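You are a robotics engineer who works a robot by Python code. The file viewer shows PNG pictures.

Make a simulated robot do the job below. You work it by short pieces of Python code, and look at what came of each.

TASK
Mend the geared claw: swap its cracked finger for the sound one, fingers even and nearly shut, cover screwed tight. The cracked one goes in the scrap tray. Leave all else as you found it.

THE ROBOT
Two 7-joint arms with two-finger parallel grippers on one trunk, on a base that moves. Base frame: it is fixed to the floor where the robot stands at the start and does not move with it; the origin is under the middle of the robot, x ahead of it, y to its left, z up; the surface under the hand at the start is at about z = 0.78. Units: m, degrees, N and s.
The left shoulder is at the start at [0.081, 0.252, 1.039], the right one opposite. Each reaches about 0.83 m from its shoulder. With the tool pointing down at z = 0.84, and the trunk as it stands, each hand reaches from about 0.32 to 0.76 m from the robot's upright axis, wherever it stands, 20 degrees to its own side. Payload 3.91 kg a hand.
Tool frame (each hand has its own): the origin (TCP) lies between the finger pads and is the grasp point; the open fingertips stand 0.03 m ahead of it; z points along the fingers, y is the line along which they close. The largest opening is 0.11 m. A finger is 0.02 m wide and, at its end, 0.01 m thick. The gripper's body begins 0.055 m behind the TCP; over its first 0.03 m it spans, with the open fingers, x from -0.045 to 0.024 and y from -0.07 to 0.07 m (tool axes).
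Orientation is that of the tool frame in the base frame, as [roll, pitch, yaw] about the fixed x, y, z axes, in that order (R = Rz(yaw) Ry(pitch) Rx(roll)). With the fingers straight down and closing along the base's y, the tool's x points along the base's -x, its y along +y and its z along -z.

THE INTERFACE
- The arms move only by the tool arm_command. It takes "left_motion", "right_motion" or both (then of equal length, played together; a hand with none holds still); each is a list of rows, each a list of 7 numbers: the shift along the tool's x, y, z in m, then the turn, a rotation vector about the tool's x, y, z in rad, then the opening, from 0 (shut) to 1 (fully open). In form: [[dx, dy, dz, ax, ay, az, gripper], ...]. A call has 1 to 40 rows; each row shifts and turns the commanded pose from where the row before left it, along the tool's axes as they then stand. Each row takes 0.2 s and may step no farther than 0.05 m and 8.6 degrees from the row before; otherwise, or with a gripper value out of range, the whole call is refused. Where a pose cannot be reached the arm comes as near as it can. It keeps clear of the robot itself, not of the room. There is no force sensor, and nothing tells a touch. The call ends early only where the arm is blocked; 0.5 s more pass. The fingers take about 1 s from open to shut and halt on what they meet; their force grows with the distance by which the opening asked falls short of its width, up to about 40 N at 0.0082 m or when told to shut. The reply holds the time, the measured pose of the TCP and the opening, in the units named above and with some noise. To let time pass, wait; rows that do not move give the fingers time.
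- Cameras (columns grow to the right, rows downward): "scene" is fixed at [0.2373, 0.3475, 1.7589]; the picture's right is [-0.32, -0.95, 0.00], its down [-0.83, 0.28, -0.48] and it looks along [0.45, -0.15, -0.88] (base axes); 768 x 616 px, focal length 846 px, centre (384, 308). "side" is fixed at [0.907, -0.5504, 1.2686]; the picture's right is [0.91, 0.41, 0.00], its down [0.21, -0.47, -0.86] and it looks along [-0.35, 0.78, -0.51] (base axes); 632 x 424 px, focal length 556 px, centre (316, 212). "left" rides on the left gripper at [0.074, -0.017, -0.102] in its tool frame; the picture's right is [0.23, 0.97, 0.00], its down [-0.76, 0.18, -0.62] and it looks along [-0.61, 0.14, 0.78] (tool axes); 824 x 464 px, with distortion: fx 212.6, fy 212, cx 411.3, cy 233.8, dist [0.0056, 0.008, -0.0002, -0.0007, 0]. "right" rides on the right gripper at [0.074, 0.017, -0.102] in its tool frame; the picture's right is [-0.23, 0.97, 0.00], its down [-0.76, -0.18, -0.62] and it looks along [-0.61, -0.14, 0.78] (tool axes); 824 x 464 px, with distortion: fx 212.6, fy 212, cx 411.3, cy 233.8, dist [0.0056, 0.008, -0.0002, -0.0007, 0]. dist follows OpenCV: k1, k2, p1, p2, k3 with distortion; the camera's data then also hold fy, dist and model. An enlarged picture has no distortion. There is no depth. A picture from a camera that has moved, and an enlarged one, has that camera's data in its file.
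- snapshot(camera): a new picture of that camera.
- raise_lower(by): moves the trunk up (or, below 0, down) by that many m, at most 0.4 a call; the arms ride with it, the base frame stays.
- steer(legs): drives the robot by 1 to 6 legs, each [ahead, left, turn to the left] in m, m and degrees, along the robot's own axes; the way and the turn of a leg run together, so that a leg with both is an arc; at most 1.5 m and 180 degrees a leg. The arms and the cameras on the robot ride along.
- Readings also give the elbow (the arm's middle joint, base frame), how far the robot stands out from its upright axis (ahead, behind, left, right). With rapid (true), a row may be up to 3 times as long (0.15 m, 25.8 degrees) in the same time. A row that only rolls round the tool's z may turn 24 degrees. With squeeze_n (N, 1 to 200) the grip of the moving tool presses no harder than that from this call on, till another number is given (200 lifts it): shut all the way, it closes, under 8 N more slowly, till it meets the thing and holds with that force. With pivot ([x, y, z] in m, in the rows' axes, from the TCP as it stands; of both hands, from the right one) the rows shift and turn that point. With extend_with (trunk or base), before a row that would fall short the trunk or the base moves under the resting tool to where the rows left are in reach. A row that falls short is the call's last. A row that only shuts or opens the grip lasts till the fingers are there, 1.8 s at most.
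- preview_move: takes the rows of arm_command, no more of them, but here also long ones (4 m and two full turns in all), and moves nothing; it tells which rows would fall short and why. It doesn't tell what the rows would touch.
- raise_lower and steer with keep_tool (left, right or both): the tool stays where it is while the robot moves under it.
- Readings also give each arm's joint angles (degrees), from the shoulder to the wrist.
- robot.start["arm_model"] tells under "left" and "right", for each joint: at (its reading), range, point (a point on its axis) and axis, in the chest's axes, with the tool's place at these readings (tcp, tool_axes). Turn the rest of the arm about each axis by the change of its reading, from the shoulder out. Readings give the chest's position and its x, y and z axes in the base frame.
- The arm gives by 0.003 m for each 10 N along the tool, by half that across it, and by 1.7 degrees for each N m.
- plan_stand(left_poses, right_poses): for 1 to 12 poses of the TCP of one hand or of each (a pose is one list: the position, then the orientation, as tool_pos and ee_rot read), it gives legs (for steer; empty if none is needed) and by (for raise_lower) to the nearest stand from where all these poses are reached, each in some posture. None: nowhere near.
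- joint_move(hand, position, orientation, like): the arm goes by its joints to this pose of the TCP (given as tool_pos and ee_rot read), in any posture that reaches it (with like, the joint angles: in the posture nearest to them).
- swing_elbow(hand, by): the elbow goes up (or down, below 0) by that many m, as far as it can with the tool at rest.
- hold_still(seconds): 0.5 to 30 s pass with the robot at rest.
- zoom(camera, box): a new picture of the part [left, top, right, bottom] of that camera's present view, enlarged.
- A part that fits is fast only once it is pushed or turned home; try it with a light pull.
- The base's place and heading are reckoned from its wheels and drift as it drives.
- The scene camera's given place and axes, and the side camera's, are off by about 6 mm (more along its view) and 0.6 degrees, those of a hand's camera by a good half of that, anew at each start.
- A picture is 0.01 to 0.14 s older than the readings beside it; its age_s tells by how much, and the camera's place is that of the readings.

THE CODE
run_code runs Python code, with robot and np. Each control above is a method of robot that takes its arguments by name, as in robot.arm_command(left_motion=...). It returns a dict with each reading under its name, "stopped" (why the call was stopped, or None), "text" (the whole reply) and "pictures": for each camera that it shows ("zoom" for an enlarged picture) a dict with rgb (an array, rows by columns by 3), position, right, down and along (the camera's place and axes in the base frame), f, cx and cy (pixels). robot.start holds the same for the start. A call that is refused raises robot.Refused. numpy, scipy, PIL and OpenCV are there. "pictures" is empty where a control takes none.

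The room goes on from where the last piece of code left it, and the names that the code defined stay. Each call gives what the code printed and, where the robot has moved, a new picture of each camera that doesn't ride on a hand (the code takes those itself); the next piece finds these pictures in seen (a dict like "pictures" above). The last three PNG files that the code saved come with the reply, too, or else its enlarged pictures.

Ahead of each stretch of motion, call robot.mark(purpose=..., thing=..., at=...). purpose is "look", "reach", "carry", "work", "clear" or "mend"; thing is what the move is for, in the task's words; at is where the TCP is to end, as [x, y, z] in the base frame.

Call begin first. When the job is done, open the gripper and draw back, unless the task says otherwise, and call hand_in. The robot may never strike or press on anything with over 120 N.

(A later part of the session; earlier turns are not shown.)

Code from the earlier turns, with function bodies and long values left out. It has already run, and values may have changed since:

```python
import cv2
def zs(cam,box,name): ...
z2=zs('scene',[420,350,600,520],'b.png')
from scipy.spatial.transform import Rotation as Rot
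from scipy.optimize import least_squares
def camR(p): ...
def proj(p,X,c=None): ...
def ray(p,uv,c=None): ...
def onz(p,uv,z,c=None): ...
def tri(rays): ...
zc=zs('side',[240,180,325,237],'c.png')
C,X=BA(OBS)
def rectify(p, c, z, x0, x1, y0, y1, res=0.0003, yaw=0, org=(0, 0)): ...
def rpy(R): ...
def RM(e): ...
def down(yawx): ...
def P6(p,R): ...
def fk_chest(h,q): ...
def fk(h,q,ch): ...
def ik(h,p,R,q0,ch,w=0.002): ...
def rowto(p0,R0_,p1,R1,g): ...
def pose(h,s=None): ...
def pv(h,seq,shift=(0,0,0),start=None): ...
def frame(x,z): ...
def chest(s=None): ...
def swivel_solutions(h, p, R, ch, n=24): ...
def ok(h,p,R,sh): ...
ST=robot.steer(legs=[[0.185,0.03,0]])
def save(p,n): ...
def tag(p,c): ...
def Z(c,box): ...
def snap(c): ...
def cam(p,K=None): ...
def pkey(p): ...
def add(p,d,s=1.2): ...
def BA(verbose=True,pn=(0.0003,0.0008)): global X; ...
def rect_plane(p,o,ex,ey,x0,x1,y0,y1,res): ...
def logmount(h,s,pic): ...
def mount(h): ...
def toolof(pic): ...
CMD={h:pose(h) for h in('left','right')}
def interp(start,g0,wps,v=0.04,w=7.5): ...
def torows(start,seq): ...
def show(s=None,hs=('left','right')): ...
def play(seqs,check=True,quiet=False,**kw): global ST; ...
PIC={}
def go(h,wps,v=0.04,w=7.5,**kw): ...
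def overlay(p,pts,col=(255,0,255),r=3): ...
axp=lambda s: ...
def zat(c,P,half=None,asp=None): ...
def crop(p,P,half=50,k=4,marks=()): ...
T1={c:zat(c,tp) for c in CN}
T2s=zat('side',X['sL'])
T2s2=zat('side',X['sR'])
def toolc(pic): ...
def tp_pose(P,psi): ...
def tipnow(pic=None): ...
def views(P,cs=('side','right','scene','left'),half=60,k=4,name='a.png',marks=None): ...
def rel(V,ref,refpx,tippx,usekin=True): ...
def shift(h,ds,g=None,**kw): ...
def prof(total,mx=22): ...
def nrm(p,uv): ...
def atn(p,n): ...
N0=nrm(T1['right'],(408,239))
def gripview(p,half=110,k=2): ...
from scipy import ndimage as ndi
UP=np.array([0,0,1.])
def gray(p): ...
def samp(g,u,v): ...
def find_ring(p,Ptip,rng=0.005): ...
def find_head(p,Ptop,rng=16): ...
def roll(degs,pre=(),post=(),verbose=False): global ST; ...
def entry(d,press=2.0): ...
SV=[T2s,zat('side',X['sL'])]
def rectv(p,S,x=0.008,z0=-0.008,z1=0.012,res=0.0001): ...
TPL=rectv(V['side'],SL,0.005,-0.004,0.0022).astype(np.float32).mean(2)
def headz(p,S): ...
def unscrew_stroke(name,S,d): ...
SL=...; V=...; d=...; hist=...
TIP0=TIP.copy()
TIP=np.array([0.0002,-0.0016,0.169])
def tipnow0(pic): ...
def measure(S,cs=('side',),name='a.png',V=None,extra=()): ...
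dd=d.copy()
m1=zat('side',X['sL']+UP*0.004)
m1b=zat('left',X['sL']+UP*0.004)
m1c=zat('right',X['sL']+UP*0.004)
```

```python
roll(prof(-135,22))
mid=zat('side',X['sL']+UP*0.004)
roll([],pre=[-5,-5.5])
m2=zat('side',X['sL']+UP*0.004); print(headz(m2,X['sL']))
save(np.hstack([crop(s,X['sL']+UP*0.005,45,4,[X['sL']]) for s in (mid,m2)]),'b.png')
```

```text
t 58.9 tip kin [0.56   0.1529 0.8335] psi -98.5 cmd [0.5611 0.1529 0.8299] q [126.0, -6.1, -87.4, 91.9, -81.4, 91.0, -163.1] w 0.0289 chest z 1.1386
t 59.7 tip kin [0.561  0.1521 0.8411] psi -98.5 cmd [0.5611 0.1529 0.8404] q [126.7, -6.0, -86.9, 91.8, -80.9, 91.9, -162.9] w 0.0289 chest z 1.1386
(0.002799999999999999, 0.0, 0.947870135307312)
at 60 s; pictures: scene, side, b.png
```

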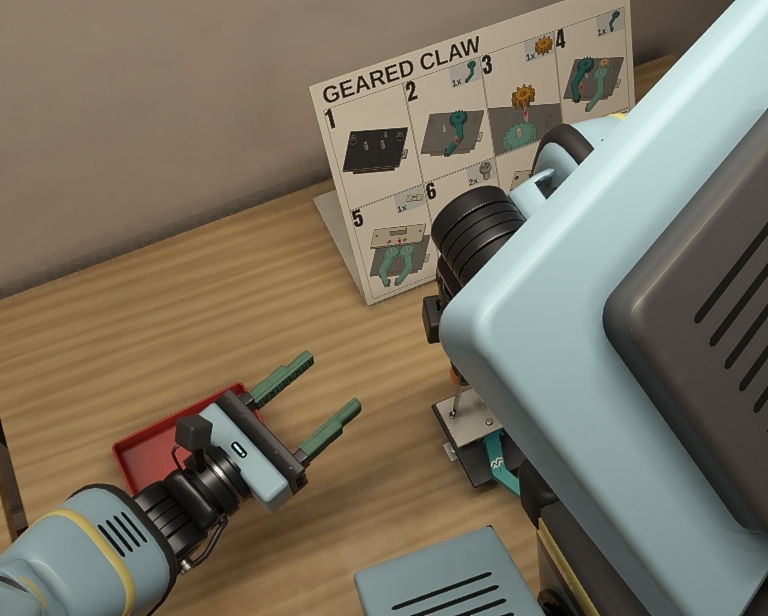

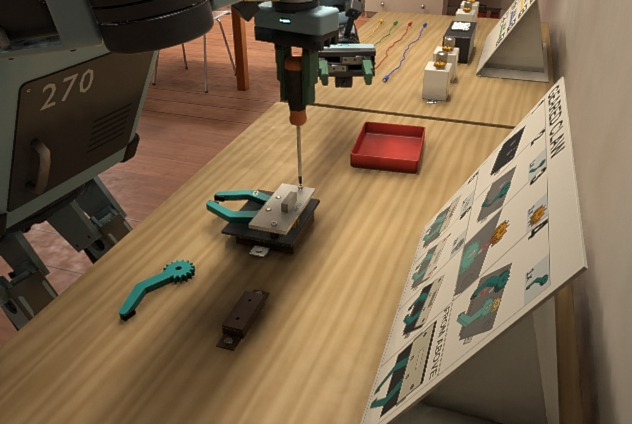

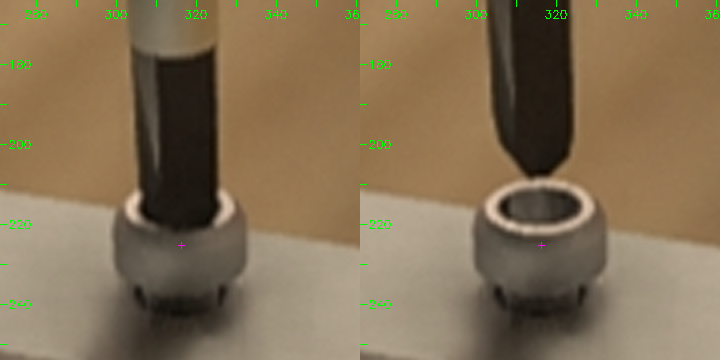

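```python
def unscrew_loop(name,z,n):
    hist=[]
    for i in range(n):
        if not roll(prof(270,23.5)): break
        d,e,V=measure(X[name]+UP*z,('side',))
        if not(e<3 and np.linalg.norm(d[:2])<0.004 and d[2]>0.0005): print('check');break
        d[:2]*=0.8
        if not roll(prof(-270,23.5),pre=entry(d,3.0)): break
        mid=zat('side',X[name]+UP*0.004)
        roll([],pre=[-5,-5.5])
        m2=zat('side',X[name]+UP*0.004); z1,lat,s=headz(m2,X[name]); hist+=[mid,m2]
        print('head up mm',round(z1*1000,2),'lat',round(lat*1000,2),'ncc',round(s,2))
        dz=z1-z; z=z1
        if s<0.8 or not 0.0003<dz<0.0009: break
    if hist: save(np.hstack([crop(s,X[name]+UP*0.007,45,3,[X[name]]) for s in hist[-6:]]),'b.png')
    return z
zL_=unscrew_loop('sL',0.0028,3)
```

```text
t 62.9 tip kin [0.5587 0.1522 0.8426] psi -8.6 cmd [0.5611 0.1529 0.8404] q [146.4, -8.1, -106.0, 91.6, -59.9, 71.3, 99.3] w 0.0289 chest z 1.1415
tip-screw mm [ 0.46 -0.48  4.38] res px [-0.9 -0.2  0.5  0.9] scores [1.53] 0.061 kin [-0.8 -0.3  6.4]
t 66.7 tip kin [0.5611 0.1536 0.8352] psi -98.6 cmd [0.5608 0.1533 0.8298] q [123.7, -6.4, -88.0, 91.4, -82.8, 91.0, -163.2] w 0.0289 chest z 1.1499
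t 67.6 tip kin [0.5617 0.1534 0.8415] psi -98.6 cmd [0.5608 0.1533 0.8403] q [124.3, -6.2, -87.4, 91.2, -82.2, 91.7, -163.6] w 0.0289 chest z 1.1505
head up mm 3.4 lat 0.0 ncc 0.94
t 70.6 tip kin [0.5599 0.1531 0.8417] psi -8.4 cmd [0.5608 0.1533 0.8403] q [143.2, -8.3, -105.0, 91.4, -62.9, 72.6, 100.4] w 0.0289 chest z 1.15
tip-screw mm [-0.25  0.94  2.72] res px [-1.2 -0.2  0.6  1.1] scores [1.52] 0.074 kin [0.3 0.5 4.9]
t 74.4 tip kin [0.5607 0.154  0.8349] psi -98.5 cmd [0.561  0.1526 0.8314] q [122.2, -6.0, -88.0, 91.7, -83.6, 90.8, -163.4] w 0.0289 chest z 1.1555
t 75.1 tip kin [0.5603 0.1516 0.8428] psi -98.6 cmd [0.561  0.1526 0.8419] q [123.1, -6.2, -87.4, 91.6, -83.0, 91.9, -163.3] w 0.0289 chest z 1.1554
head up mm 4.0 lat 0.0 ncc 0.93
t 78.1 tip kin [0.5602 0.152  0.8421] psi -8.8 cmd [0.561  0.1526 0.8419] q [139.3, -7.3, -103.3, 91.4, -66.1, 74.5, 101.6] w 0.0289 chest z 1.1577
tip-screw mm [ 0.96 -2.06  4.72] res px [-1.  -0.2  0.5  0.9] scores [1.55] 0.064 kin [ 0.7 -0.6  4.8]
t 82.0 tip kin [0.5597 0.1532 0.8351] psi -98.9 cmd [0.5602 0.1542 0.831 ] q [121.9, -6.3, -87.9, 91.6, -84.0, 91.2, -163.0] w 0.0289 chest z 1.1562
t 82.7 tip kin [0.5605 0.1542 0.8419] psi -98.8 cmd [0.5602 0.1542 0.8415] q [122.6, -6.6, -87.3, 91.0, -83.3, 92.0, -163.2] w 0.0289 chest z 1.1562
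head up mm 4.1 lat -0.4 ncc 0.92
at 83 s; pictures: scene, side, a.png, b.png
```

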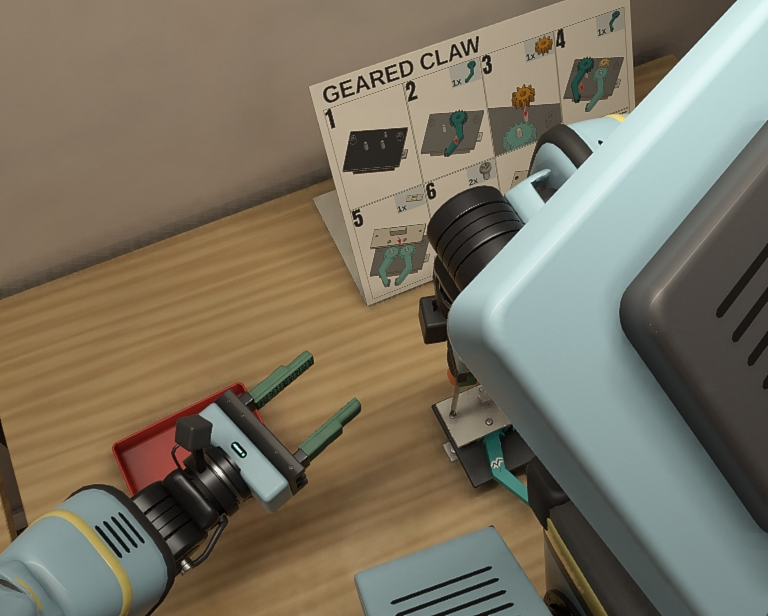

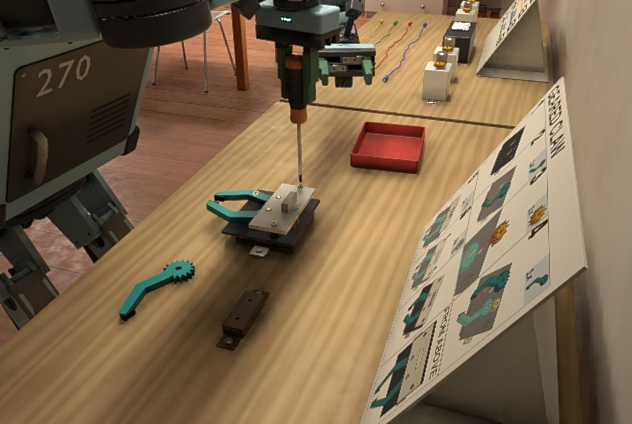

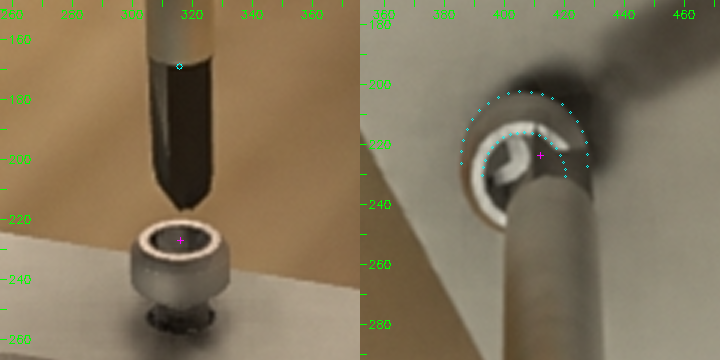

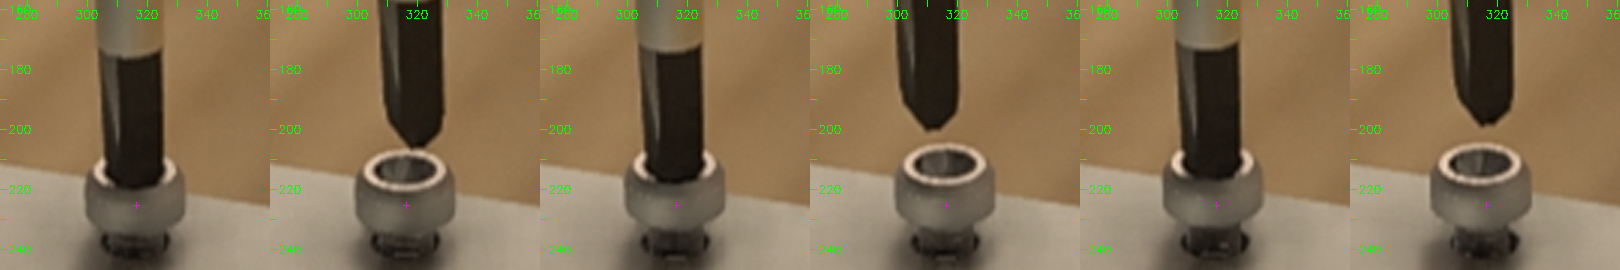

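```python
def tipcmd():
    p,R=CMD['right']; return p+R@TIP
def travel(P1,dpsi_cw,zc,n=13):
    """tip from where it is to P1 over height zc, rolling by dpsi_cw"""
    p,R=CMD['right']; P0=tipcmd(); seq=[]
    def pz(P,a): Rr=R@Rot.from_rotvec([0,0,np.radians(a)]).as_matrix(); return (P-Rr@TIP,Rr,0.0)
    N=n+3; aa=np.cumsum(prof(dpsi_cw,abs(dpsi_cw)/(N-1)+1e-6)) if dpsi_cw else np.zeros(N)
    N=len(aa)
    for i in range(N):
        s=np.clip((i-1)/(N-4),0,1); s=s*s*(3-2*s); P=P0*(1-s)+P1*s
        up=min(1,(i+1)/2); dn=np.clip((N-1-i)/2,0,1)
        P[2]=P0[2]+(zc-P0[2])*up if i<N/2 else P1[2]+(zc-P1[2])*dn
        seq.append(pz(P,aa[i]))
    return play({'right':seq},rapid=True)
OFFL=np.array([0.5608,0.1531,0])-X['sL']*[1,1,0]
P1=X['sR']+OFFL+[0,0,0.005]
robot.mark(purpose='reach',thing='right cover screw',at=(P1+[0,0,0.169]).tolist())
travel(P1,264,0.858)
d,e,V=measure(X['sR'],('side',),extra=('left',))
```

```text
right [0.5709 0.0409 1.0091] [179.8, -0.1, -2.4] w 0.0289 q [143.0, 10.5, -108.3, 109.3, -67.7, 70.4, 93.0] err [-1.5  1.1  1.7] [-0.2  -0.09  0.2 ]
t 86.4 stopped None chest [0.2278, 0.0306, 1.1559]
tip-screw mm [ 0.05 -1.    4.4 ] res px [-1.5 -0.3  0.8  1.7] scores [1.54] 0.098 kin [ 0.9 -1.5  5.6]
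at 86 s; pictures: scene, side, a.png
```

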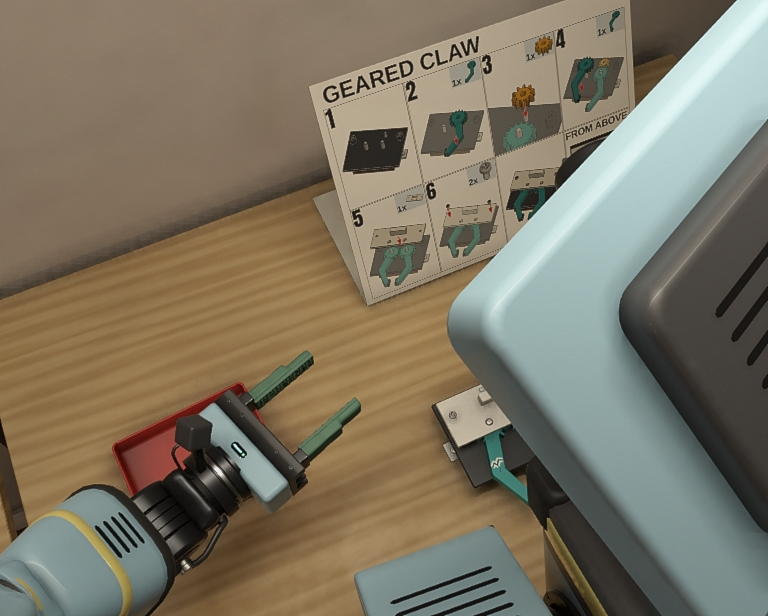

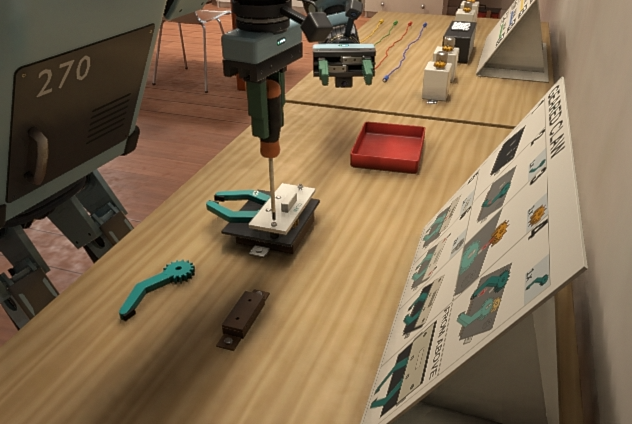

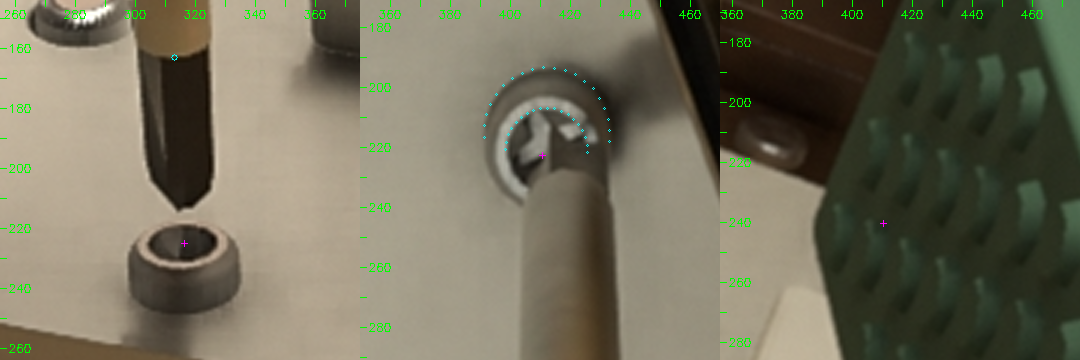

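```python
TPL_L=TPL.copy(); TPL=rectv(V['side'],X['sR'],0.005,-0.004,0.0022).astype(np.float32).mean(2)
robot.mark(purpose='work',thing='right cover screw',at=(X['sR']+[0,0,0.166]).tolist())
d[0]-=0.0003
roll([-4,-9,-15]+[-23.3]*9+[-17,-9],pre=entry(d,3.0))
mid=zat('side',X['sR']+UP*0.004)
roll([],pre=[-5,-5])
m2=zat('side',X['sR']+UP*0.004); zR_,lat,s=headz(m2,X['sR']); print(zR_,lat,s)
save(np.hstack([crop(s_,X['sR']+UP*0.005,45,4,[X['sR']]) for s_ in (mid,m2)]),'c.png')
if s>0.8 and 0.0002<zR_<0.0008: zR_=unscrew_loop('sR',zR_,3)
```

```text
t 90.4 tip kin [0.5731 0.0429 0.8318] psi -98.8 cmd [0.5729 0.0424 0.8278] q [124.6, 13.4, -90.5, 109.4, -81.6, 88.1, -165.2] w 0.0289 chest z 1.1532
t 91.1 tip kin [0.5738 0.043  0.8391] psi -98.7 cmd [0.5729 0.0424 0.8378] q [125.4, 12.8, -90.0, 108.8, -80.8, 89.2, -165.1] w 0.0289 chest z 1.1532
0.0004999999999999991 0.0 0.9810606241226196
t 94.2 tip kin [0.5719 0.0414 0.8391] psi -8.9 cmd [0.5729 0.0424 0.8378] q [146.2, 9.3, -111.4, 109.1, -64.8, 67.2, 98.0] w 0.0289 chest z 1.156
tip-screw mm [ 0.34 -0.68  4.37] res px [-1.5 -0.3  1.   1.5] scores [1.47] 0.081 kin [0.5 0.5 5.2]
t 98.2 tip kin [0.5714 0.0412 0.833 ] psi -98.7 cmd [0.5727 0.043  0.8272] q [124.5, 12.9, -91.7, 109.1, -81.8, 87.4, -165.1] w 0.0289 chest z 1.1583
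t 98.9 tip kin [0.5722 0.0426 0.8399] psi -98.8 cmd [0.5727 0.043  0.8377] q [125.0, 12.9, -91.0, 109.0, -81.0, 88.1, -165.1] w 0.0289 chest z 1.1583
head up mm 1.1 lat 0.0 ncc 0.98
t 102.1 tip kin [0.5717 0.043  0.8393] psi -8.9 cmd [0.5727 0.043  0.8377] q [148.1, 8.2, -113.5, 108.8, -62.7, 65.0, 96.6] w 0.0289 chest z 1.1569
tip-screw mm [0.49 0.97 3.03] res px [-1.7 -0.3  1.1  1.7] scores [1.44] 0.067 kin [0.3 2.1 4.8]
t 106.0 tip kin [0.5733 0.0441 0.834 ] psi -98.6 cmd [0.5723 0.0422 0.8285] q [125.8, 13.2, -92.4, 109.5, -81.1, 86.4, -165.3] w 0.0289 chest z 1.1569
t 106.9 tip kin [0.5709 0.0425 0.8412] psi -98.9 cmd [0.5723 0.0422 0.839 ] q [126.4, 13.2, -91.7, 109.4, -80.0, 87.2, -165.2] w 0.0289 chest z 1.1577
head up mm 1.8 lat 0.0 ncc 0.97
t 109.9 tip kin [0.57   0.0421 0.8405] psi -8.9 cmd [0.5723 0.0422 0.839 ] q [151.0, 7.7, -115.7, 109.6, -60.2, 62.6, 95.4] w 0.0289 chest z 1.1545
tip-screw mm [-1.11 -1.44  3.4 ] res px [-2.1 -0.3  1.3  2. ] scores [1.45] 0.076 kin [-1.4  1.2  5.4]
t 113.7 tip kin [0.5713 0.0421 0.8376] psi -98.8 cmd [0.5732 0.0433 0.8294] q [128.0, 12.1, -92.9, 108.1, -78.5, 86.8, -165.8] w 0.0289 chest z 1.1516
t 114.6 tip kin [0.5742 0.0429 0.8425] psi -98.8 cmd [0.5732 0.0433 0.8399] q [128.4, 12.7, -92.3, 108.9, -78.7, 86.7, -165.5] w 0.0289 chest z 1.1532
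head up mm 2.3 lat 0.0 ncc 0.97
at 115 s; pictures: scene, side, c.png, a.png, b.png
```

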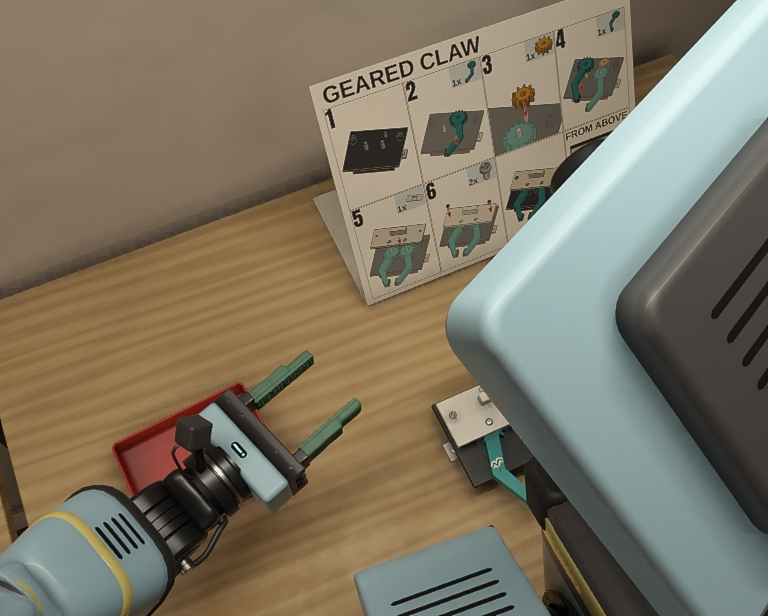

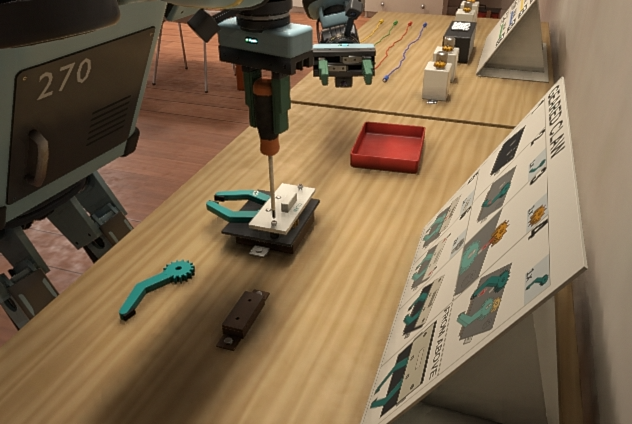

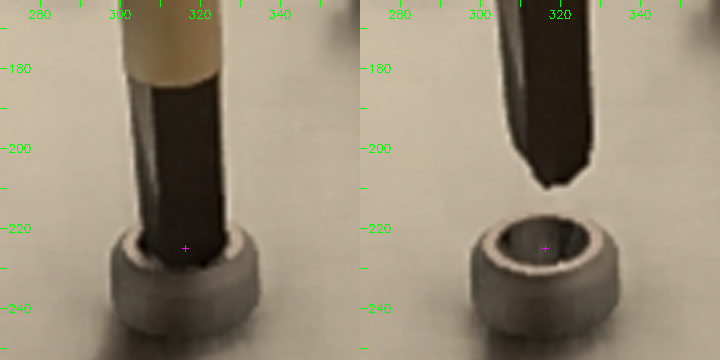

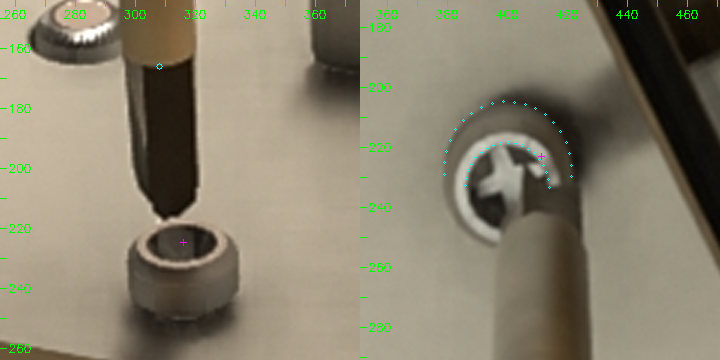

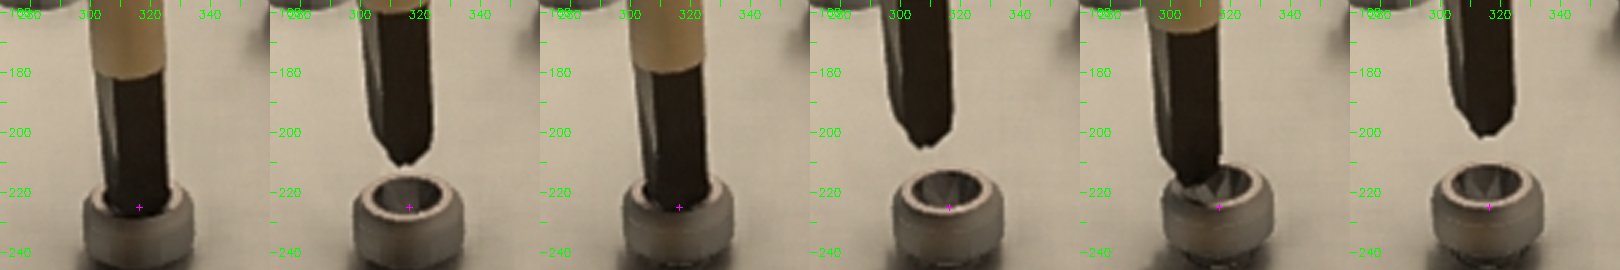

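```python
roll(prof(270,23.5))
d,e,V=measure(X['sR']+UP*zR_,('side',))
def crossview(p,S):
    return rect_plane(p,S-UP*0.003,np.array([0,-1.,0]),np.array([1.,0,0]),-0.007,0.007,-0.007,0.007,0.00004)
save(crossview(V['right'],tipnow0(V['right'])-d),'b.png')
```

```text
t 117.7 tip kin [0.5731 0.0427 0.8419] psi -8.9 cmd [0.5732 0.0433 0.8399] q [151.9, 6.6, -117.0, 108.4, -58.4, 61.8, 93.9] w 0.0289 chest z 1.1561
tip-screw mm [1.38 0.3  4.24] res px [-1.7 -0.3  1.1  1.7] scores [1.46] 0.067 kin [1.7 1.8 6.2]
at 118 s; pictures: scene, side, a.png, b.png
```

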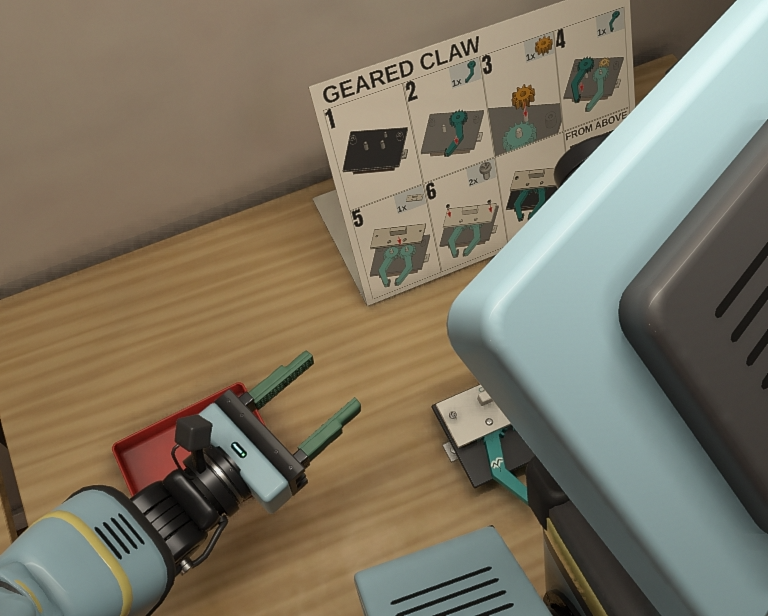

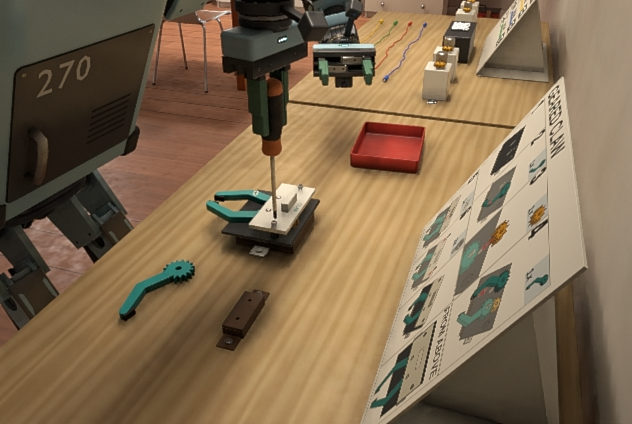

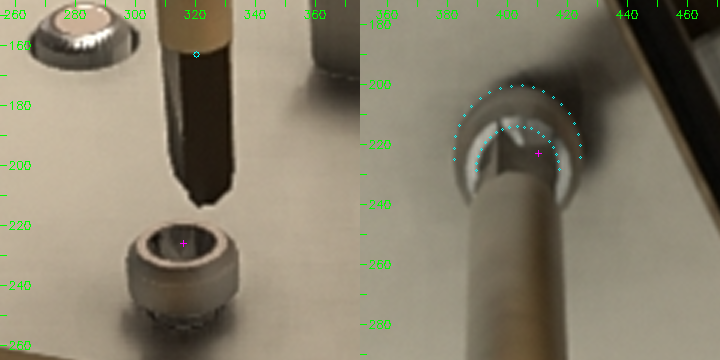

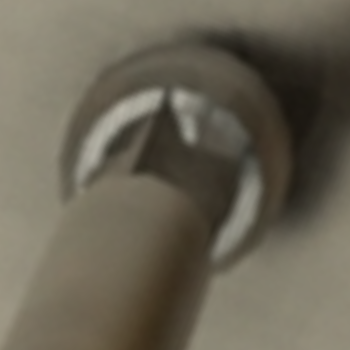

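```python
def seat(S):
    p=zat('side',S+UP*0.004); uv,h,s=find_ring(p,S-UP*0.002)
    t,dr=ray(p,uv); o=S+h*0.003; Q=t+dr*((o-t)@h)/(dr@h); q=Q-o
    dep=(0.0157-q[2])*1000; lat=q@np.cross(UP,h)*1000
    print('   seat depth mm %.2f lateral %.2f score %.2f'%(dep,lat,s)); return dep,lat,p
def unscrew_loop(name,z,n,d=None):
    hist=[]
    for i in range(n):
        if d is None:
            if not roll(prof(270,23.5)): break
            d,e,V=measure(X[name]+UP*z,('side',))
            if not(e<3 and np.linalg.norm(d[:2])<0.004 and d[2]>0.0005): print('check');break
        d=d.copy(); d[:2]*=0.8
        if not roll([],pre=entry(d,3.0)): break
        d=None
        dep,lat,p=seat(X[name]+UP*z); hist.append(p)
        if dep<2.0: print('not seated'); break
        if not roll(prof(-270,23.5)): break
        dep,lat,p=seat(X[name]+UP*(z+0.0006)); hist.append(p)
        roll([],pre=[-5,-5])
        m2=zat('side',X[name]+UP*0.004); z1,lat,s=headz(m2,X[name]); hist+=[m2]
        print('head up mm',round(z1*1000,2),'lat',round(lat*1000,2),'ncc',round(s,2))
        dz=z1-z; z=z1
        if s<0.8 or not 0.0003<dz<0.0009: break
    if hist: save(np.hstack([crop(s,X[name]+UP*0.007,45,2,[X[name]]) for s in hist[-9:]]),'b.png')
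    return z
zR_=unscrew_loop('sR',zR_,3,d)
```

```text
t 118.7 tip kin [0.571  0.0436 0.8347] psi -8.7 cmd [0.5721 0.0431 0.8295] q [151.1, 6.2, -117.4, 108.5, -59.1, 61.1, 94.2] w 0.0289 chest z 1.1564
   seat depth mm 2.80 lateral -0.10 score 1.44
t 121.7 tip kin [0.5724 0.0426 0.8348] psi -98.8 cmd [0.5721 0.0431 0.8295] q [125.7, 12.6, -93.4, 108.6, -80.6, 85.9, -165.7] w 0.0289 chest z 1.1607
   seat depth mm 2.80 lateral -0.20 score 1.46
t 122.5 tip kin [0.572  0.0433 0.8414] psi -98.8 cmd [0.5721 0.0431 0.8395] q [126.3, 12.8, -92.7, 108.9, -79.9, 86.5, -165.4] w 0.0289 chest z 1.1607
head up mm 3.0 lat 0.0 ncc 0.96
t 125.6 tip kin [0.5715 0.043  0.8418] psi -8.9 cmd [0.5721 0.0431 0.8395] q [149.7, 7.2, -115.7, 108.8, -60.8, 62.7, 95.6] w 0.0289 chest z 1.1599
tip-screw mm [-0.55  2.44  2.57] res px [-1.5 -0.3  1.   1.5] scores [1.44] 0.082 kin [0.1 2.1 5.4]
t 126.5 tip kin [0.5698 0.0413 0.8379] psi -8.7 cmd [0.5725 0.0412 0.8307] q [149.3, 7.5, -116.1, 109.2, -61.6, 62.1, 95.7] w 0.0289 chest z 1.1609
   seat depth mm 1.40 lateral 0.40 score 1.44
not seated
at 127 s; pictures: scene, side, a.png, b.png
```

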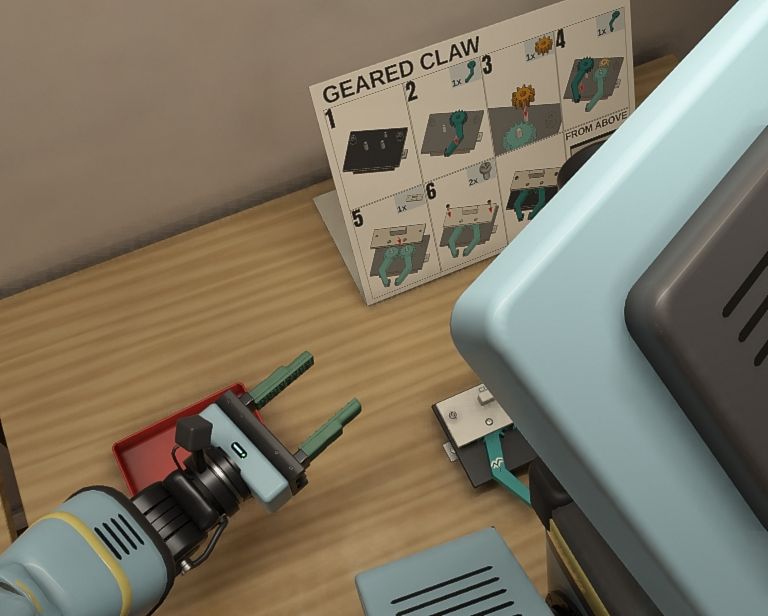

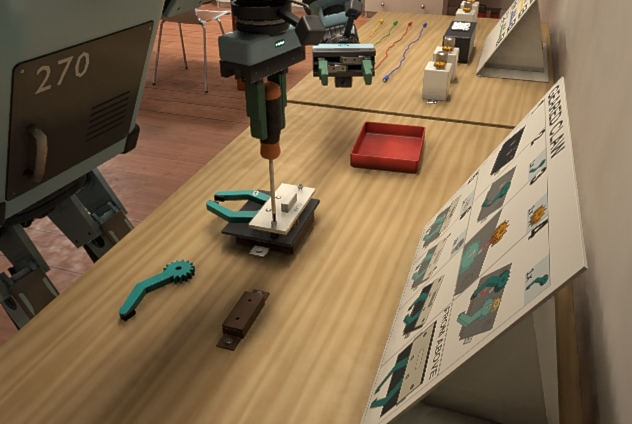

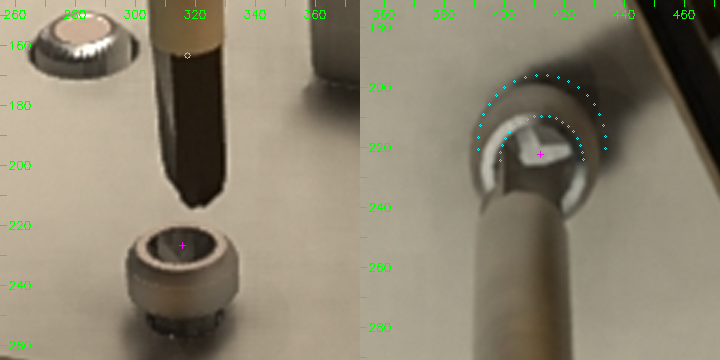

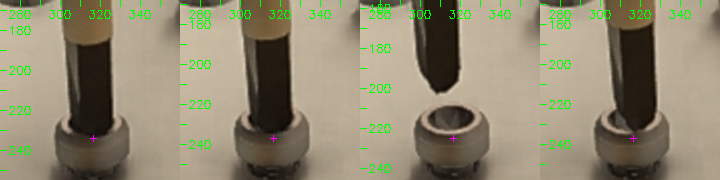

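```python
d,e,V=measure(X['sR']+UP*zR_,('side',))
save(np.hstack([gripview(T1['right'],60,4),gripview(V['right'],60,4)]),'b.png')
```

```text
tip-screw mm [-0.48  0.92 -2.03] res px [-1.5 -0.3  0.9  1.5] scores [1.44] 0.067 kin [-1.6  0.4  1.5]
at 127 s; pictures: a.png, b.png
```

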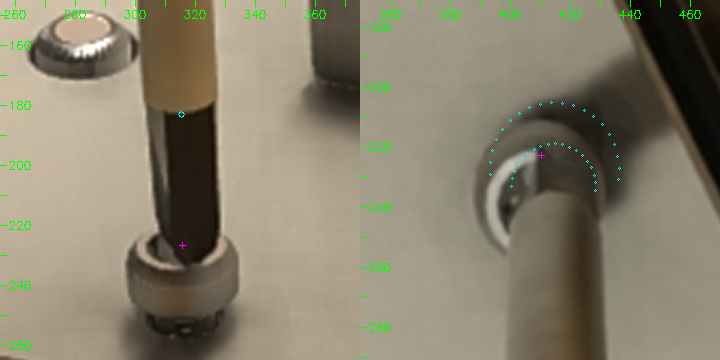

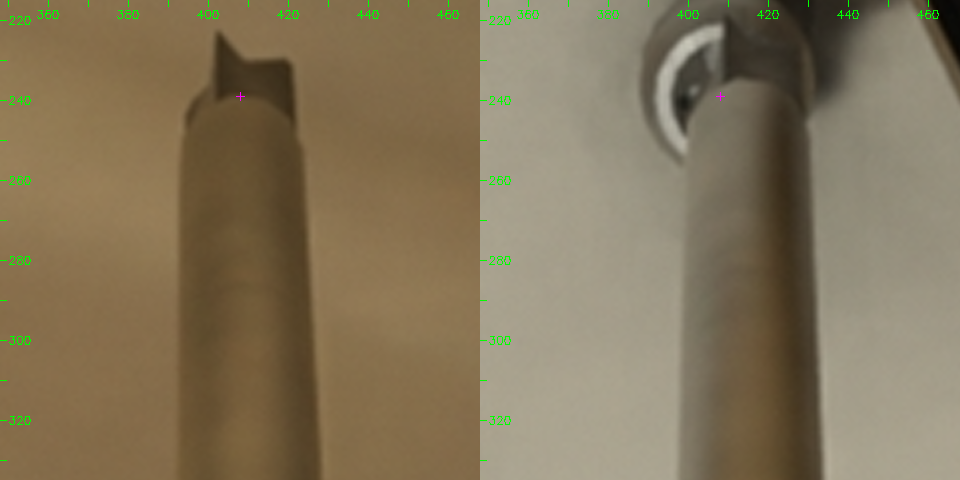

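```python
def find_shaft(p):
    g=ndi.gaussian_filter(p['rgb'].astype(np.float32),(0.7,0.7,0)); u0,v0=atn(p,N0); sc=p['f']/1272.7
    vs=v0+np.arange(18,70,3)*sc; hw=(14.7+ (vs-v0-15)/sc*0.027)*sc; best=None
    def S(u,v): return np.stack([samp(g[...,k],u,v) for k in range(3)],-1)
    for du in np.arange(-12,12.1,0.25):
        c=u0+du*(1-(vs-v0)/sc*0.003)+(vs-v0)*0.025
        s=sum(np.clip(np.linalg.norm(S(c+sg*(hw+1),vs)-S(c+sg*(hw-1),vs),axis=-1),0,30).mean() for sg in(-1,1))
        if best is None or s>best[0]: best=(s,du)
    du=best[1]; th=np.radians(np.arange(-30,46,5)); gg=g.mean(2); bv=None
    for dv in np.arange(-10,10.1,0.25):
        cu=u0+du+np.sin(th)*14.5*sc; cv_=v0+dv+(1-np.cos(th))*14*sc
        s=(samp(gg,cu,cv_+1.2)-samp(gg,cu,cv_-1.2)).mean()
        if bv is None or s>bv[0]: bv=(s,dv)
    return np.array([du,bv[1]]),best[0],bv[0]
SH0=find_shaft(T1['right'])[0]; print(SH0,find_shaft(V['right']))
def measure(S,cs=('side',),name='a.png',V=None,extra=()):
    V=V or {c:zat(c,S+UP*0.004) for c in tuple(cs)+('right',)+tuple(extra)}
    tk=tipnow0(V['right']); M={}
    for c in cs: M[c]=find_ring(V[c],np.array([S[0],S[1],tk[2]-0.0015]))
    hu,hs,arc=find_head(V['right'],S); sh=find_shaft(V['right'])[0]-SH0
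    def f(d):
        r=[(proj(V[c],S+d+UP*0.0157+M[c][1]*0.003)-M[c][0]) for c in cs]
        r.append((proj(V['right'],tk-d-UP*0.0042)+sh*1.05-hu)*np.array([1,0.5])); return np.concatenate(r)
    s=least_squares(f,np.zeros(3),x_scale=1e-3); d=s.x
    ims=[]
    for c in V:
        im=crop(V[c],S+UP*0.006,60,3,[S]); u,v=proj(V[c],S+UP*0.006); o=np.array([int(round(u))-60,int(round(v))-60])
        pts=[M[c][0]] if c in M else (list(arc[::2])+[np.array(atn(V[c],N0))+sh] if c=='right' else [])
        for q in pts: cv2.circle(im,tuple(int(round(t)) for t in (q-o)*3),1 if c=='right' else 3,(0,255,255),1)
        ims.append(im)
    save(np.hstack(ims),name)
    print('tip-screw mm',(d*1000).round(2),'res px',s.fun.round(1),'shaft px',sh,'scores',[round(float(M[c][2]),2) for c in cs],round(float(hs),3),'kin',((tipnow(V['right'])[0]-S)*1000).round(1))
    return d,np.abs(s.fun).max(),V
robot.mark(purpose='mend',thing='right cover screw',at=(X['sR']+[0,0,0.172]).tolist())
roll([],pre=[-4,(-0.2,1.3,3.5)])
d,e,V=measure(X['sR']+UP*zR_,('side',))
```

```text
[-0.5  -0.25] (array([ 6.25, -4.25]), np.float32(55.392525), np.float32(24.874977))
t 127.3 tip kin [0.5718 0.0426 0.8408] psi -8.7 cmd [0.5723 0.0425 0.8382] q [149.5, 7.3, -115.6, 108.9, -61.1, 62.7, 95.5] w 0.0289 chest z 1.1607
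tip-screw mm [ 0.28 -0.2   3.19] res px [-2.  -0.3  1.2  2.4] shaft px [ 6.75 -4.  ] scores [1.48] 0.068 kin [0.4 1.7 4.4]
at 127 s; pictures: scene, side, a.png
```

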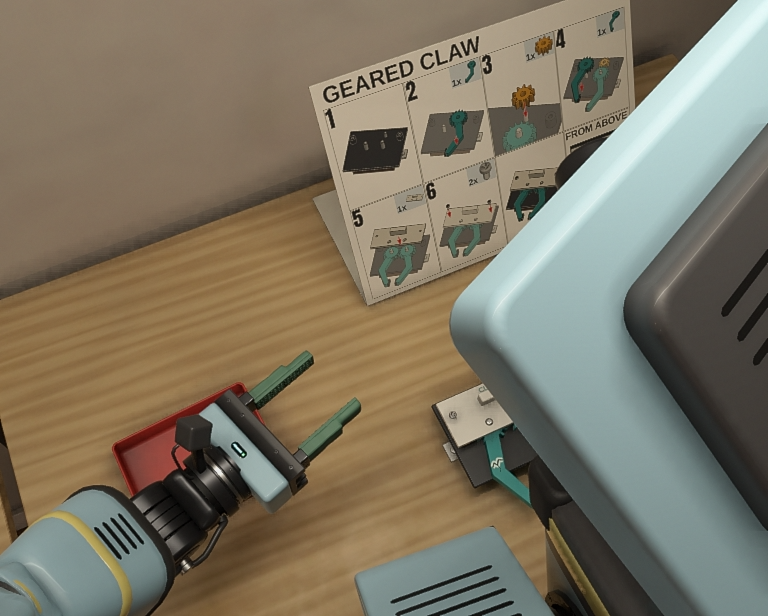

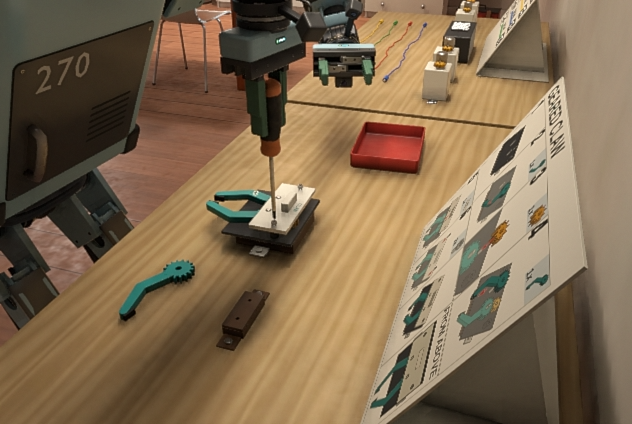

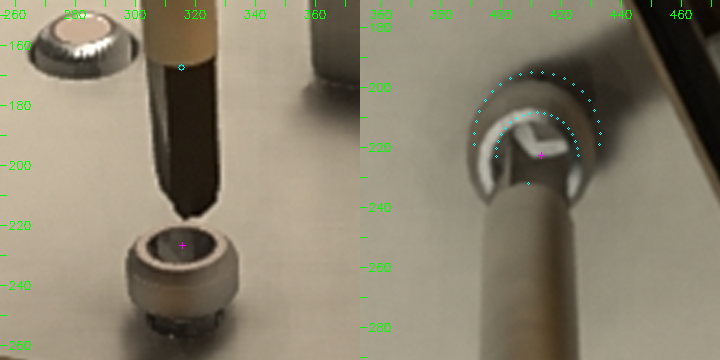

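```python
def upd_tip(V):
    global TIP
    sh=find_shaft(V['right'])[0]-SH0
    dl=sh[0]*0.000215*np.array([-0.23,0.97,0])-sh[1]*0.0002*np.array([0.97,0.23,0])
    TIP=np.array([0.0,-0.0016,0.169])+dl
upd_tip(V); print(TIP)
robot.mark(purpose='work',thing='right cover screw',at=(X['sR']+[0,0,0.169]).tolist())
zR_=unscrew_loop('sR',zR_,3,d)
```

```text
[ 0.0004 -0.      0.169 ]
t 128.5 tip kin [0.5694 0.0408 0.8345] psi -8.8 cmd [0.5721 0.041  0.8288] q [148.8, 7.4, -116.1, 109.2, -61.7, 61.9, 95.7] w 0.0289 chest z 1.1608
   seat depth mm 3.10 lateral -0.20 score 1.44
t 131.6 tip kin [0.5726 0.042  0.8354] psi -98.7 cmd [0.5721 0.041  0.8288] q [127.1, 13.4, -93.8, 109.1, -79.6, 84.7, -166.2] w 0.0289 chest z 1.159
   seat depth mm 3.00 lateral -0.20 score 1.43
t 132.3 tip kin [0.5726 0.0391 0.8396] psi -98.9 cmd [0.5721 0.041  0.8388] q [127.8, 13.2, -93.5, 109.1, -79.1, 85.6, -165.9] w 0.0289 chest z 1.1589
head up mm 3.6 lat 0.0 ncc 0.82
t 135.5 tip kin [0.5708 0.0395 0.841 ] psi -8.8 cmd [0.5721 0.041  0.8388] q [150.6, 6.5, -117.3, 108.9, -59.7, 61.0, 94.7] w 0.0289 chest z 1.1631
tip-screw mm [-0.28 -0.48  2.34] res px [-2.  -0.4  1.3  2.4] shaft px [ 7.25 -4.  ] scores [1.47] 0.07 kin [-0.6 -1.4  4. ]
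t 136.7 tip kin [0.5703 0.0424 0.8356] psi -8.9 cmd [0.5723 0.0414 0.8303] q [149.9, 6.5, -117.7, 109.1, -60.3, 60.3, 94.9] w 0.0289 chest z 1.1631
   seat depth mm 3.00 lateral -0.20 score 1.45
t 139.9 tip kin [0.57   0.0412 0.8341] psi -98.5 cmd [0.5723 0.0414 0.8303] q [127.8, 12.8, -94.0, 109.3, -79.6, 85.0, -165.7] w 0.0289 chest z 1.1576
   seat depth mm 3.30 lateral -0.50 score 1.44
t 140.7 tip kin [0.5723 0.0405 0.8427] psi -98.7 cmd [0.5723 0.0414 0.8403] q [128.6, 12.7, -94.1, 109.1, -78.5, 85.1, -165.8] w 0.0289 chest z 1.159
head up mm 3.8 lat -0.1 ncc 0.96
at 141 s; pictures: scene, side, a.png, b.png
```

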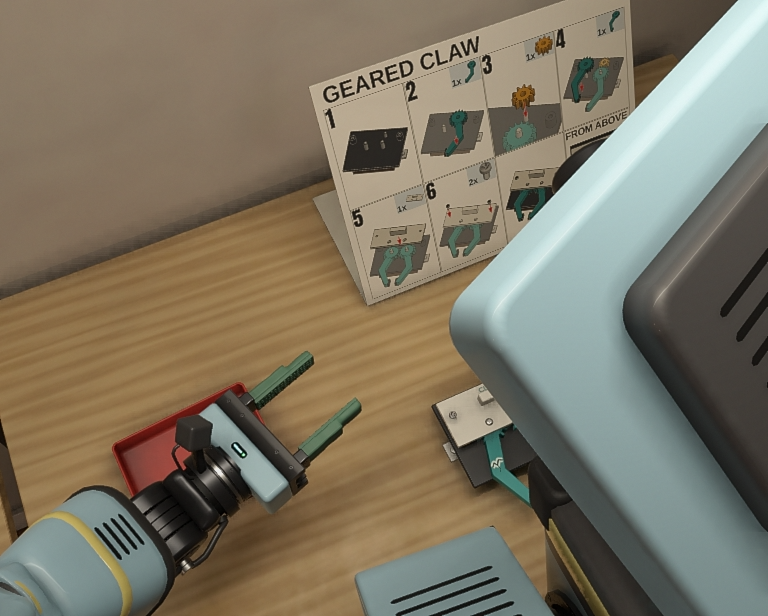

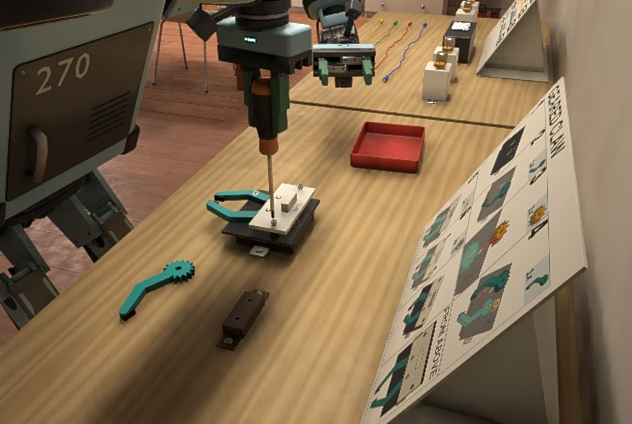

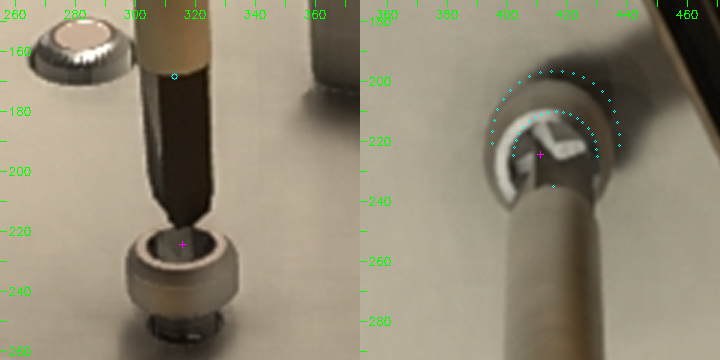

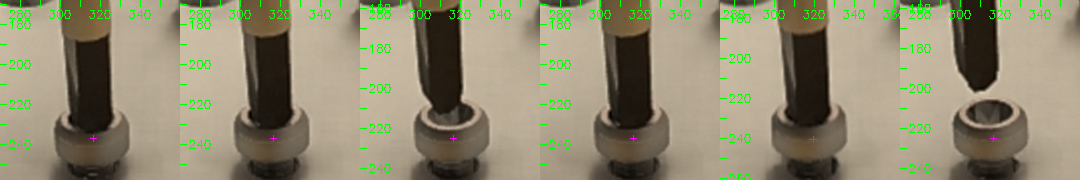

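```python
P0=tipcmd(); p,R=CMD['right']
park=np.array([0.735,-0.005,0.875])
robot.mark(purpose='clear',thing='screwdriver',at=(park+[0,0,0.169]).tolist())
go('right',[(p+[0,0,0.02],R,0,0.015),(park-R@TIP,R,0)])
YAW=96.05; EX=np.array([np.cos(np.radians(6.05)),np.sin(np.radians(6.05)),0]); EY=np.cross(UP,EX)
O=(X['pL']+X['pR'])/2; O[2]=0
def cw(x,y,z): return O+EX*x+EY*y+UP*z
def tocl(P): return np.array([(P-O)@EX,(P-O)@EY,P[2]])
print({k:tocl(X[k]) for k in('sL','sR','pL','pR','cFL','cNR')})
kn=[tocl(onz(z2,q,0.8452)) for q in [(268,163),(376,113),(391,140),(283,190)]]; print(kn)
kn=[tocl(onz(zc,q,0.8293)) for q in [(307,237),(357,246),(424,160)]]; print(kn)
ch=chest(); qL=np.array(ST['left_joint angles'])
hov=cw(0.024,0,0.95)
for like in ([110,20,-100,117,-95,80,-80],[110,20,-100,117,85,-80,100],[90,30,-80,117,-100,95,-80],[90,30,-80,117,70,-95,100]):
    q,e=ik('left',hov,down(186),like,ch); print(q.round(0),e)
    for s in np.linspace(0,1,9)[1:-1]:
        p_,R_,el=fk('left',qL*(1-s)+q*s,ch); print('    ',p_,R_[:,2],el)
```

```text
NOT RUN: right hand would fall short: row 4, 5, 6, 7 (row 4: joint 7 at its end (1 is at the shoulder); short by 0.032 m and 0.0 degrees; another posture of the arm reaches the last pose; with extend_with the robot looks for a place from which the rows are in reach)
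{'sL': array([0.0241, 0.056 , 0.8334]), 'sR': array([ 0.0241, -0.0564,  0.8334]), 'pL': array([0.    , 0.02  , 0.8311]), 'pR': array([-0.    , -0.02  ,  0.8312]), 'cFL': array([0.0463, 0.066 , 0.8293]), 'cNR': array([-0.0118, -0.0662,  0.8291])}
[array([0.03  , 0.0205, 0.8452]), array([ 0.0308, -0.0195,  0.8452]), array([ 0.0204, -0.0193,  0.8452]), array([0.0197, 0.0205, 0.8452])]
[array([ 0.0203, -0.0188,  0.8293]), array([ 0.0312, -0.0188,  0.8293]), array([0.032 , 0.0178, 0.8293])]
[118.  26. -95. 120. -90.  86. -80.] 0.00011766290350112339
     [0.6045 0.3562 0.9555] [ 0.6531 -0.7473 -0.1226] [0.295  0.6105 1.1986]
     [0.6266 0.3673 0.925 ] [ 0.7486 -0.625  -0.2215] [0.2679 0.6171 1.1439]
     [0.6446 0.3314 0.8967] [ 0.721  -0.6126 -0.3237] [0.2767 0.6097 1.0839]
     [0.654  0.2571 0.8855] [ 0.5838 -0.6914 -0.4256] [0.3191 0.5889 1.0368]
     [0.6441 0.1706 0.8939] [ 0.3546 -0.7617 -0.5422] [0.3848 0.5562 1.0176]
     [0.614  0.1035 0.9109] [ 0.102  -0.7012 -0.7056] [0.4574 0.5131 1.0341]
     [0.5804 0.0782 0.9268] [-0.0487 -0.4379 -0.8976] [0.5192 0.4617 1.0858]
[118.  26. -95. 120.  90. -86. 100.] 0.00011778192204890056
     [0.6338 0.3977 1.0285] [ 0.8075 -0.529   0.2611] [0.295  0.6105 1.1986]
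     [0.6632 0.482  1.0314] [ 0.9408 -0.0212  0.3382] [0.2679 0.6171 1.1439]
     [0.6836 0.5147 0.9843] [0.9261 0.3515 0.1367] [0.2767 0.6097 1.0838]
     [0.71   0.4684 0.9228] [ 0.878   0.4199 -0.2295] [0.3192 0.5889 1.0368]
     [0.727  0.3567 0.8881] [ 0.7905  0.2174 -0.5726] [0.3848 0.5561 1.0176]
     [0.7074 0.227  0.8923] [ 0.5932 -0.0517 -0.8034] [0.4575 0.513  1.0341]
     [0.6456 0.1316 0.9182] [ 0.2942 -0.1571 -0.9427] [0.5193 0.4617 1.0858]
[101.  25. -77. 120. -98. 102. -81.] 0.00011508450848159972
     [0.6039 0.3528 0.948 ] [ 0.6417 -0.7509 -0.1559] [0.2973 0.6104 1.1966]
     [0.6241 0.3671 0.9118] [ 0.7313 -0.6181 -0.2884] [0.2686 0.617  1.1422]
     [0.6379 0.3405 0.8777] [ 0.699  -0.5795 -0.419 ] [0.271  0.6096 1.0809]
     [0.6442 0.278  0.8593] [ 0.5637 -0.6254 -0.5395] [0.3043 0.5886 1.0275]
     [0.6367 0.2004 0.863 ] [ 0.3484 -0.6727 -0.6527] [0.3616 0.5553 0.9952]
     [0.6133 0.1342 0.8834] [ 0.1119 -0.614  -0.7813] [0.4309 0.5112 0.9923]
     [0.5842 0.0989 0.912 ] [-0.0383 -0.3828 -0.923 ] [0.4979 0.4583 1.0213]
[  99.   25.  -75.  120.   81. -104.   98.] 0.0001799971414174342
     [0.6313 0.3929 1.0354] [ 0.7855 -0.5386  0.3049] [0.2974 0.6105 1.1963]
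     [0.6575 0.4831 1.0466] [ 0.9065 -0.0066  0.422 ] [0.2685 0.617  1.1417]
     [0.6697 0.5336 1.0026] [0.8673 0.4362 0.2397] [0.2706 0.6094 1.0801]
     [0.6869 0.5099 0.9323] [ 0.7907  0.5928 -0.1528] [0.3032 0.5883 1.0262]
     [0.7039 0.413  0.8807] [ 0.7046  0.4427 -0.5545] [0.3598 0.5547 0.9928]
     [0.6954 0.2798 0.8739] [ 0.5456  0.1481 -0.8248] [0.4287 0.5103 0.9884]
     [0.6452 0.1619 0.9044] [ 0.2828 -0.0538 -0.9576] [0.4959 0.4569 1.0156]
at 141 s; pictures: scene, side
```

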